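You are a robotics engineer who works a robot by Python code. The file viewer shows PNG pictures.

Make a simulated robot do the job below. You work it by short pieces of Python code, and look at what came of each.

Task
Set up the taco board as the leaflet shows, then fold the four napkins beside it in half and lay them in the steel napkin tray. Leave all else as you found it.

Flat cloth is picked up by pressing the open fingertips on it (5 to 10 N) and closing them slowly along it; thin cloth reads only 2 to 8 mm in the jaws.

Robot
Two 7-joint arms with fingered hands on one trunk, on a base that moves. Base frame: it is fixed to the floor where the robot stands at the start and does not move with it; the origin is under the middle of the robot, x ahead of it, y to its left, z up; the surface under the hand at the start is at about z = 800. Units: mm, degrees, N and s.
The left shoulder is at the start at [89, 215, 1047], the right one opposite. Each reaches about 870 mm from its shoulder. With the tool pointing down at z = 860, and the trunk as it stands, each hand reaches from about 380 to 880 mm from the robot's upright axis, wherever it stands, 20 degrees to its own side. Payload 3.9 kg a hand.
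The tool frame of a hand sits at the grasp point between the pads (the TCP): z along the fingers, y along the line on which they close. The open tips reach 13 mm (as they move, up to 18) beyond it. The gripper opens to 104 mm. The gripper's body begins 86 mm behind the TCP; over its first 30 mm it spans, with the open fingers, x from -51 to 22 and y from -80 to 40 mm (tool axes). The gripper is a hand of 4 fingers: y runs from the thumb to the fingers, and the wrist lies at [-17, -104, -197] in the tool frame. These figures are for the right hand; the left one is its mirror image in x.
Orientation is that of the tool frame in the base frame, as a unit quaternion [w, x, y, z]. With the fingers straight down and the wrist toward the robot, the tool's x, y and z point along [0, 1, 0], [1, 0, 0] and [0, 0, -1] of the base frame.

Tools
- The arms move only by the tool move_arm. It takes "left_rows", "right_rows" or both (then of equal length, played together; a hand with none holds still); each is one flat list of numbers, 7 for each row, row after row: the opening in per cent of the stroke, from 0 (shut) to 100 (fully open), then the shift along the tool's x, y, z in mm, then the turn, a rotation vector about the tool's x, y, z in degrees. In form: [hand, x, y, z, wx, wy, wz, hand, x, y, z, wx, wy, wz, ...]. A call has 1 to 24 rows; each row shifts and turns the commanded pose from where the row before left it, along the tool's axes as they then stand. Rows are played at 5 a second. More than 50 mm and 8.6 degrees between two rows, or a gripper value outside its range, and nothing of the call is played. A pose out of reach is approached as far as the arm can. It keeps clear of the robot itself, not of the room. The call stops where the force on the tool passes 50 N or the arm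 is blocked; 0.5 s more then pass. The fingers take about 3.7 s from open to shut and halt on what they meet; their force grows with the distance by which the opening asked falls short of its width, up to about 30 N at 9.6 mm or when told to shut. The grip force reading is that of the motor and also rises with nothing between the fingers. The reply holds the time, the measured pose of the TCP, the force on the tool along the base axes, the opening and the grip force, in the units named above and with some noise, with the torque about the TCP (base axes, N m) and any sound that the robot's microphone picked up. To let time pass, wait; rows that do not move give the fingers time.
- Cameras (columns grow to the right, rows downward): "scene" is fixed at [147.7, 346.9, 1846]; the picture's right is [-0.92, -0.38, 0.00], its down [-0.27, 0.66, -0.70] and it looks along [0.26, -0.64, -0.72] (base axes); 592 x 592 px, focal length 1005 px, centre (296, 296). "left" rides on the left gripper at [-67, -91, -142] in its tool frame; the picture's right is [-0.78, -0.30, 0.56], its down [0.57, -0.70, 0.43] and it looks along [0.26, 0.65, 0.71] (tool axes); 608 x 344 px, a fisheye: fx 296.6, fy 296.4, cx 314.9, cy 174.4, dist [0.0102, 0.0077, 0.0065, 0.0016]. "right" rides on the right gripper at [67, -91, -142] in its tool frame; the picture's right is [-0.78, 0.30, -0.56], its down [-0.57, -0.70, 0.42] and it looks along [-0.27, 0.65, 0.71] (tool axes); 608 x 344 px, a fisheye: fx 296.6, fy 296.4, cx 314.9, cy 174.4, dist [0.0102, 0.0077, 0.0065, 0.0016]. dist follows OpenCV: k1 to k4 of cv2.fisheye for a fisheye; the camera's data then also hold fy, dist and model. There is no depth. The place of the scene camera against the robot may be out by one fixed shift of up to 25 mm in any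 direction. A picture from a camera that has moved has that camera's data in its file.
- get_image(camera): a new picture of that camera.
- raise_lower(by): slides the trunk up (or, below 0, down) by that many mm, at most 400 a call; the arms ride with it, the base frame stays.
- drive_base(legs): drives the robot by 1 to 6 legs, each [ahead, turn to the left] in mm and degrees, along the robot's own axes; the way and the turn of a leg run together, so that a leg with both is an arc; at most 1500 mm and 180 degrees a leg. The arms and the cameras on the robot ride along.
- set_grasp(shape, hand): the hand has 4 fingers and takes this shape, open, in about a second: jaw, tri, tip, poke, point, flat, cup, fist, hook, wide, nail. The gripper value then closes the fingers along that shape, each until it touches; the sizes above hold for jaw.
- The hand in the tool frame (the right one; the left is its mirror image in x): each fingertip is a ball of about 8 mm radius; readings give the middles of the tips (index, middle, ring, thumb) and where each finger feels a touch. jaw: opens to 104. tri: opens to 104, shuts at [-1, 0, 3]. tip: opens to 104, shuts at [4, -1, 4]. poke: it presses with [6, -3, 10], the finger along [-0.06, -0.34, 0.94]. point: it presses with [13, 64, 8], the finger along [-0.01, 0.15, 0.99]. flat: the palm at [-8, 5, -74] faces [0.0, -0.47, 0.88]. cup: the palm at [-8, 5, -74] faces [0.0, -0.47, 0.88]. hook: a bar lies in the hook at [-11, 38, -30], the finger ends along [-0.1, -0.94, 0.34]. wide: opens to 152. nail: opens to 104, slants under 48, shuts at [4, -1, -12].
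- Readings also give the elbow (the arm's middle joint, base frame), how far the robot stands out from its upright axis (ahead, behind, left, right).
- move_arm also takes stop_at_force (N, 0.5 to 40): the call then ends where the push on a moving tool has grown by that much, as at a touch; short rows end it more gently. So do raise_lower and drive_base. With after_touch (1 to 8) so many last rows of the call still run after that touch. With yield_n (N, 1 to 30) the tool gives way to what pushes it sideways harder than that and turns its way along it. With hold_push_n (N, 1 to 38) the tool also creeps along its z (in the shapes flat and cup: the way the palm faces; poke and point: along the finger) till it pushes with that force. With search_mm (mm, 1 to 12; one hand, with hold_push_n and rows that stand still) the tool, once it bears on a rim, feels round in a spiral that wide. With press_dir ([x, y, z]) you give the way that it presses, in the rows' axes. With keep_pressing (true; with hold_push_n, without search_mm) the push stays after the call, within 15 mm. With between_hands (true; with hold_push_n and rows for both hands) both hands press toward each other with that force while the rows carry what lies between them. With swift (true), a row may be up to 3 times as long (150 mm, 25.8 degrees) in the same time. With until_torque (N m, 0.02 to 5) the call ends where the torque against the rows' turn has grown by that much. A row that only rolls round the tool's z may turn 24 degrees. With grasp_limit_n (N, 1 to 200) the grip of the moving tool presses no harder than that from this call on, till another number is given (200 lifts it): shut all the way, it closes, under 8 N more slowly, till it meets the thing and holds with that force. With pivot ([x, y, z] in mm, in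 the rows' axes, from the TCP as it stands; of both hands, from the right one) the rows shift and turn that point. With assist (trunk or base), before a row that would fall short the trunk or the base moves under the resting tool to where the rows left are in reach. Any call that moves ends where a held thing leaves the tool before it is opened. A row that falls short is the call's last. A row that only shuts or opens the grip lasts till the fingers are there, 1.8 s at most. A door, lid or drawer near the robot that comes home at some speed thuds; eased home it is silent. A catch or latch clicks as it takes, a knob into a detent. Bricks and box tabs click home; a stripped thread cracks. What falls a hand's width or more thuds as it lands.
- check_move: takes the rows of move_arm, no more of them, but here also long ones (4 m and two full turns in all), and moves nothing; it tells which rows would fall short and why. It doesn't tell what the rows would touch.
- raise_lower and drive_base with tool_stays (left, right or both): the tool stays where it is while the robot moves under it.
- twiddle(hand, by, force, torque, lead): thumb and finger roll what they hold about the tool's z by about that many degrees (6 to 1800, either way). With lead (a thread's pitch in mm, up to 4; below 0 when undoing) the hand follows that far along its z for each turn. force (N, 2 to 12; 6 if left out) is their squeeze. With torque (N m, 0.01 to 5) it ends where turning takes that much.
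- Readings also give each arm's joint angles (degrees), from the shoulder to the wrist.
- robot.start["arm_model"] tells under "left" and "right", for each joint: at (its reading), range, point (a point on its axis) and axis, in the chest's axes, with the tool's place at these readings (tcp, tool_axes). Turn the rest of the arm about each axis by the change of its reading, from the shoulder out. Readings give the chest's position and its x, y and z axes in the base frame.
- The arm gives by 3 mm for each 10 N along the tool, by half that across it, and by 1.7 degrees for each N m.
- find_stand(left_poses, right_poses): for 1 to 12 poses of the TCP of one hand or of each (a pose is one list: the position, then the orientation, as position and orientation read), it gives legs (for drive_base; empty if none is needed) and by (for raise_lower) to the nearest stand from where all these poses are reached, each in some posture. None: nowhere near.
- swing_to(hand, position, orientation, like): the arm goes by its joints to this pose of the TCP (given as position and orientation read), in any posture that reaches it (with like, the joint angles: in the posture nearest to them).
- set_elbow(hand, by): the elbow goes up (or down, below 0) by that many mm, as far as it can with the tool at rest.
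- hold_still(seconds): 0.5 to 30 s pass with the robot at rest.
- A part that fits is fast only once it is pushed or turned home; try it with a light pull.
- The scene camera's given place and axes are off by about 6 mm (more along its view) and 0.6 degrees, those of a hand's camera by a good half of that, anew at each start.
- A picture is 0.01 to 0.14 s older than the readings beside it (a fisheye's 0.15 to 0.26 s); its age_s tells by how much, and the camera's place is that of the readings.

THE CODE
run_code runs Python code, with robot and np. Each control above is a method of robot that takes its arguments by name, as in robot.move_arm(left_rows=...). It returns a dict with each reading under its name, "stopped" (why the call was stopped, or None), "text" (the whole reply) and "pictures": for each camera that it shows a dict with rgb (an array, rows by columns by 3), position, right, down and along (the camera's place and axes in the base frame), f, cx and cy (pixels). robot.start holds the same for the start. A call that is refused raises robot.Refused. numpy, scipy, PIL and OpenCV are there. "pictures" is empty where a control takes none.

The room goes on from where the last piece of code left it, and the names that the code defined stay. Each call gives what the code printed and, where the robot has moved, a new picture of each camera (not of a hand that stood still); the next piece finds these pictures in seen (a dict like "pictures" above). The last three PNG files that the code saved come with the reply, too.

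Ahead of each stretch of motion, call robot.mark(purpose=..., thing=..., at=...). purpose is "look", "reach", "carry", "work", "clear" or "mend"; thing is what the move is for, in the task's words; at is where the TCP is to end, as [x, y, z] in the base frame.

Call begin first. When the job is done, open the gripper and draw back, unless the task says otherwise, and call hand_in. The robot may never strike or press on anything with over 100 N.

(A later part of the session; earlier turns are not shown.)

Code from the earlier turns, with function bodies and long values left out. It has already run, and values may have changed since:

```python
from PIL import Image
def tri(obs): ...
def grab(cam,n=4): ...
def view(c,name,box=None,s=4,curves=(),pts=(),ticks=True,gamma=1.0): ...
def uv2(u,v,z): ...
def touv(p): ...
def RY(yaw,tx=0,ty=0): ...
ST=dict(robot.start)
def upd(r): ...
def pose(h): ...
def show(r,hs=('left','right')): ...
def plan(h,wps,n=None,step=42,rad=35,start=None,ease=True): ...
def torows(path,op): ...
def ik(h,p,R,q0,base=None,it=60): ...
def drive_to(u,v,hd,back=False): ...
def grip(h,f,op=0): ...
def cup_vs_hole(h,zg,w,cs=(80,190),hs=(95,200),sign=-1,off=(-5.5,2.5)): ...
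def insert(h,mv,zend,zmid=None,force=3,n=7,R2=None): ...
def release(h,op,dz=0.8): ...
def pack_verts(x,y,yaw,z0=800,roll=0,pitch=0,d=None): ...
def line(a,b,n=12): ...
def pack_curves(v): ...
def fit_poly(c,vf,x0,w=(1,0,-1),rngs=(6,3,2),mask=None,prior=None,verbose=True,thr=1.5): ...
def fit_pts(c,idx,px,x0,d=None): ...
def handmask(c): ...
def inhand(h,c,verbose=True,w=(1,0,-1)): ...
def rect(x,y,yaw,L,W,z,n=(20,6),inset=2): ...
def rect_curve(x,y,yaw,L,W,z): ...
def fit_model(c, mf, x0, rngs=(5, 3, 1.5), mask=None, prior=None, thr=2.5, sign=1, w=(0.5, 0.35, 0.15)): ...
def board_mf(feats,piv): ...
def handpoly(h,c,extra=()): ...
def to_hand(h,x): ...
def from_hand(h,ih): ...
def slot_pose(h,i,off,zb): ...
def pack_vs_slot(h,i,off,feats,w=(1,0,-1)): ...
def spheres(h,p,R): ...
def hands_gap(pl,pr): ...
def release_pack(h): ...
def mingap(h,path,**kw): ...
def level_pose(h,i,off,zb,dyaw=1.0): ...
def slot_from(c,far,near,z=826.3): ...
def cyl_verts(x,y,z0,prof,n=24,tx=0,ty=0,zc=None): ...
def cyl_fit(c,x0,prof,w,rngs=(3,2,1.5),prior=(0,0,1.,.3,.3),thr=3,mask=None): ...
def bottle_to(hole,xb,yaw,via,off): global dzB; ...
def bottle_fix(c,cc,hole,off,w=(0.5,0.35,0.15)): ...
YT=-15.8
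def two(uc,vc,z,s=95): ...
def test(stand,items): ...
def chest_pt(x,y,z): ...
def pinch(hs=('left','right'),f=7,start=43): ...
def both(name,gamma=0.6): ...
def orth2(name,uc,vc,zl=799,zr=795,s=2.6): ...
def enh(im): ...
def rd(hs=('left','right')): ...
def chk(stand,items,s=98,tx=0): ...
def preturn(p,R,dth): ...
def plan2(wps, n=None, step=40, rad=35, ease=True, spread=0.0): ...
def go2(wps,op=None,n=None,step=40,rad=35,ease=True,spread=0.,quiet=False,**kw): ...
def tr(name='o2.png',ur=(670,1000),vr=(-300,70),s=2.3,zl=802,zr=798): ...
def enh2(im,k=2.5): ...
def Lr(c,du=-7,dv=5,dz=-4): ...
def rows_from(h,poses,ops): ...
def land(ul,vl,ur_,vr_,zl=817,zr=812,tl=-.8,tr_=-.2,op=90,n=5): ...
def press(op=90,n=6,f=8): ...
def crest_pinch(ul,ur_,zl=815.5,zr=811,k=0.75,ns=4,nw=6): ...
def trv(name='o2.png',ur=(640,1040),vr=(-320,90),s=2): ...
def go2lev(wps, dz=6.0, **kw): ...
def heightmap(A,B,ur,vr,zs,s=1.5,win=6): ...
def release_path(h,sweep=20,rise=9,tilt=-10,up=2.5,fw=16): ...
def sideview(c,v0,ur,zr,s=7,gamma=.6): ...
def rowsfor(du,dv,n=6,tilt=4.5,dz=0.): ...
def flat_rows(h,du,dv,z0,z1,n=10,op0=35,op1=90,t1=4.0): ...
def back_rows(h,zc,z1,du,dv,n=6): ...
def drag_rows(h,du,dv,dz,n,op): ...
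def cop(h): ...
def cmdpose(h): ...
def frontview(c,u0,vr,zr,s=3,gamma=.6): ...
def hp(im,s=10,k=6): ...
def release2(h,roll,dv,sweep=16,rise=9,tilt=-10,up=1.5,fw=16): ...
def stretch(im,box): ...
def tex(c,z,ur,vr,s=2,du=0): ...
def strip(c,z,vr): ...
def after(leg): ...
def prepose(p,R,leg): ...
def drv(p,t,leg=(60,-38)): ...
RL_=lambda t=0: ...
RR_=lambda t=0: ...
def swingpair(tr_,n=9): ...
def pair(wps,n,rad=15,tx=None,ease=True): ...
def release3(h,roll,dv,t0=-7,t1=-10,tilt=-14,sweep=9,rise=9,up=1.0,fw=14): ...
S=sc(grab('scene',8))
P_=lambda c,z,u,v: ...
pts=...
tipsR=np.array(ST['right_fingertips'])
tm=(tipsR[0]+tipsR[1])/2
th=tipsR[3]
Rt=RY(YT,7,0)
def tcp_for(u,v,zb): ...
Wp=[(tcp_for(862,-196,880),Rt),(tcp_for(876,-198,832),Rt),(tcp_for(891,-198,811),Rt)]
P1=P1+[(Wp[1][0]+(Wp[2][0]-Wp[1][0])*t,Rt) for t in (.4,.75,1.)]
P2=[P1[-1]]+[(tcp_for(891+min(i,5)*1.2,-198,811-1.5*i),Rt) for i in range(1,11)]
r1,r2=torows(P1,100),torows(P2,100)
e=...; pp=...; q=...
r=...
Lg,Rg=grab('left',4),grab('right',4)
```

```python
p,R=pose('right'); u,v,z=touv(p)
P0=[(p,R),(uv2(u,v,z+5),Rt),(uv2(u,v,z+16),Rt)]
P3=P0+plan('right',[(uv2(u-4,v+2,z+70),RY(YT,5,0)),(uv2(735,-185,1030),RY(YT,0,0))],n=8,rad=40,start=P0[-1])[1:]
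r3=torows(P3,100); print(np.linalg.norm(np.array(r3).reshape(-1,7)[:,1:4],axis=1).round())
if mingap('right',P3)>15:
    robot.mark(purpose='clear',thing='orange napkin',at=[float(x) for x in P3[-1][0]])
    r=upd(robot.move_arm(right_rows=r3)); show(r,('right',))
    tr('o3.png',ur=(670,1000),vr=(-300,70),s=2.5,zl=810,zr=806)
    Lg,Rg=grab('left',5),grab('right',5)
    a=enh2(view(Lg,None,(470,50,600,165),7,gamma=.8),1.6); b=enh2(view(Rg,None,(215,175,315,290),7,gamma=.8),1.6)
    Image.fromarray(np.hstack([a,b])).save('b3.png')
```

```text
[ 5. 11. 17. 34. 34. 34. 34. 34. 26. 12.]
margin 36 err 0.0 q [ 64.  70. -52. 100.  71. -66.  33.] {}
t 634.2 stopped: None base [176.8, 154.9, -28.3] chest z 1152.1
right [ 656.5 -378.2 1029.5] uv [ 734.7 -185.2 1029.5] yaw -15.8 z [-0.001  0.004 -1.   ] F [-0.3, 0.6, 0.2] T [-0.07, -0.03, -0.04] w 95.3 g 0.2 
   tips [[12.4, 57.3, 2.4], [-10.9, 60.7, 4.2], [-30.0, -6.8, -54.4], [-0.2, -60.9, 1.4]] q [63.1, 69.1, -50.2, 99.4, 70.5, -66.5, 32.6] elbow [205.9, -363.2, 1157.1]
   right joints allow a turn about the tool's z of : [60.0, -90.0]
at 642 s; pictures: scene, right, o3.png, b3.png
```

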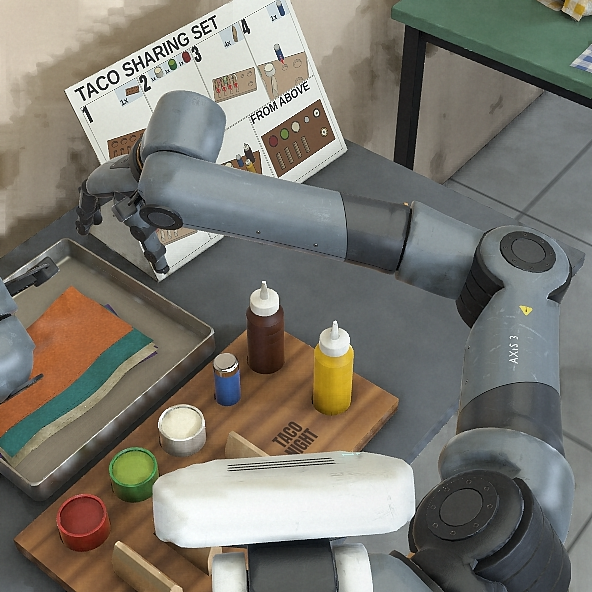

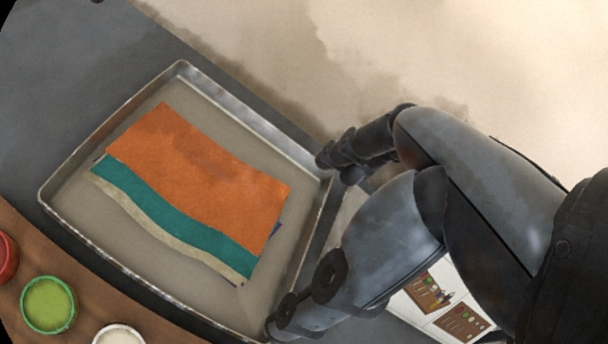

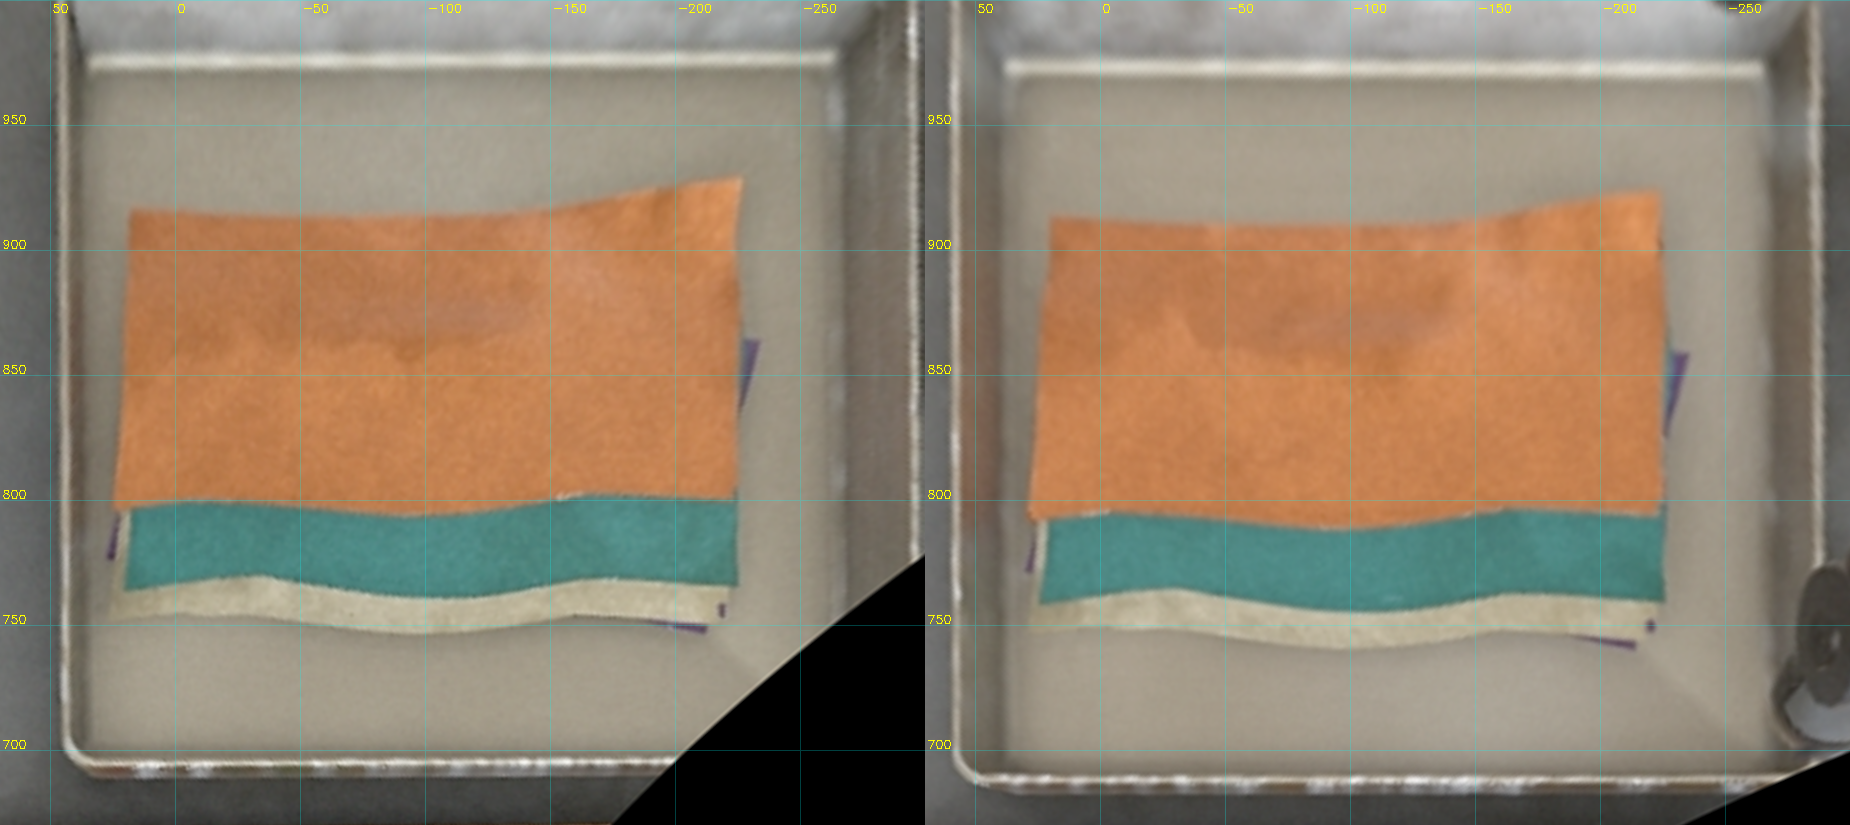

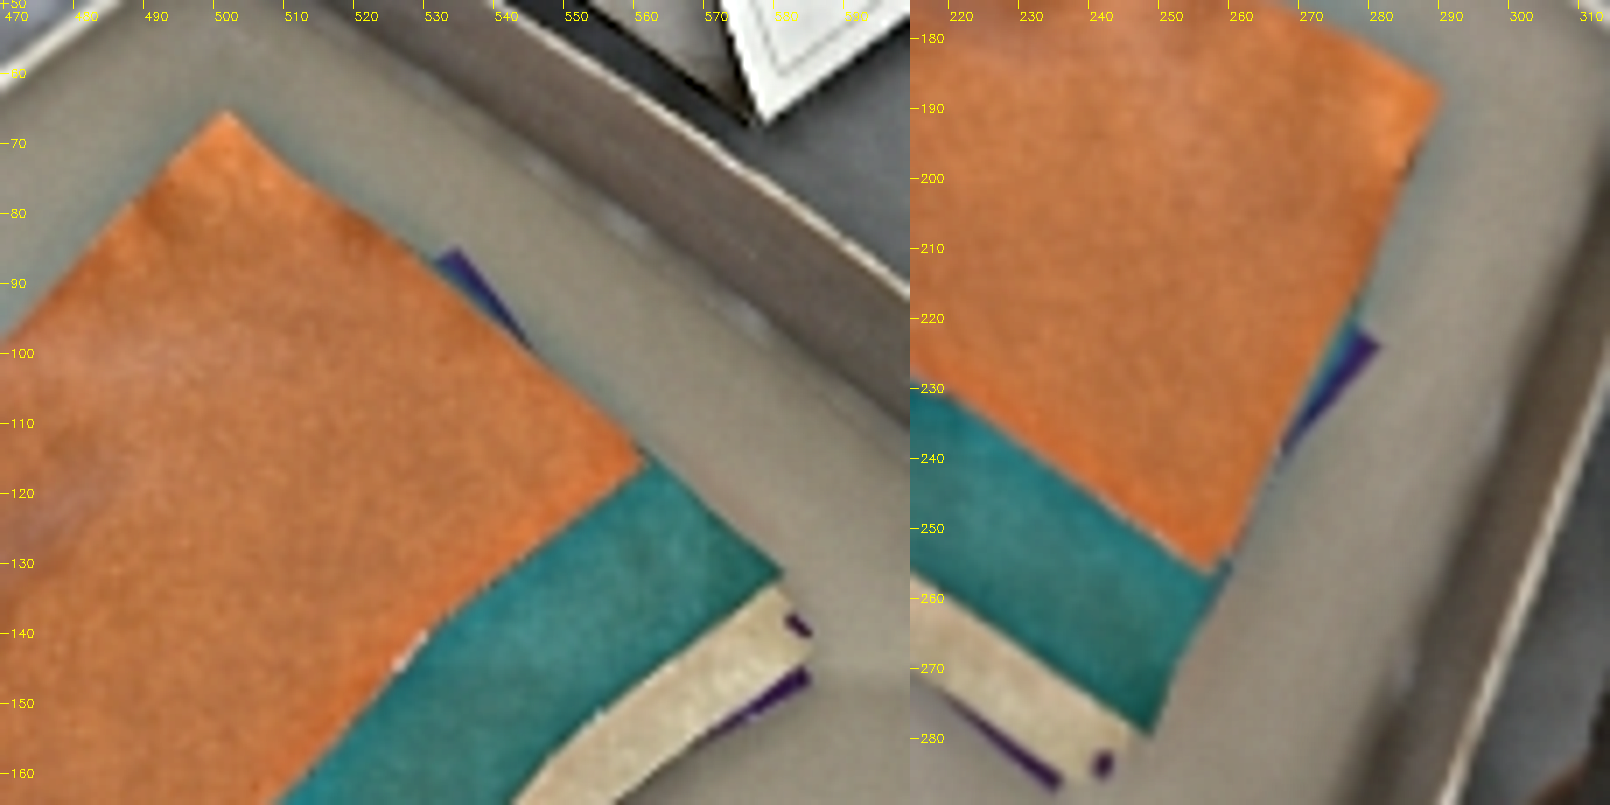

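```python
for k,(a,b) in {'or farR':((501.7,64.7),(290.5,187.0)),'or nearR':((562,115.5),(257.5,256.3)),'purple farR':((534.5,85.0),(281.7,223.7))}.items():
    print(k,touv(tri([(Lg,*a),(Rg,*b)])[0]))
print(touv(pose('left')[0]),touv(pose('right')[0]),ST['left_grip_width'],ST['right_grip_width'])
```

```text
or farR [ 916.5 -219.1  821.9]
or nearR [ 796.5 -222.2  810.3]
purple farR [ 864.  -236.4  804. ]
[ 739.2   61.  1028.7] [ 734.7 -185.2 1029.5] 103.0 95.3
at 642 s; pictures: none, as the robot has not moved
```

Request:
hand_in()

```text
Handed in.
```

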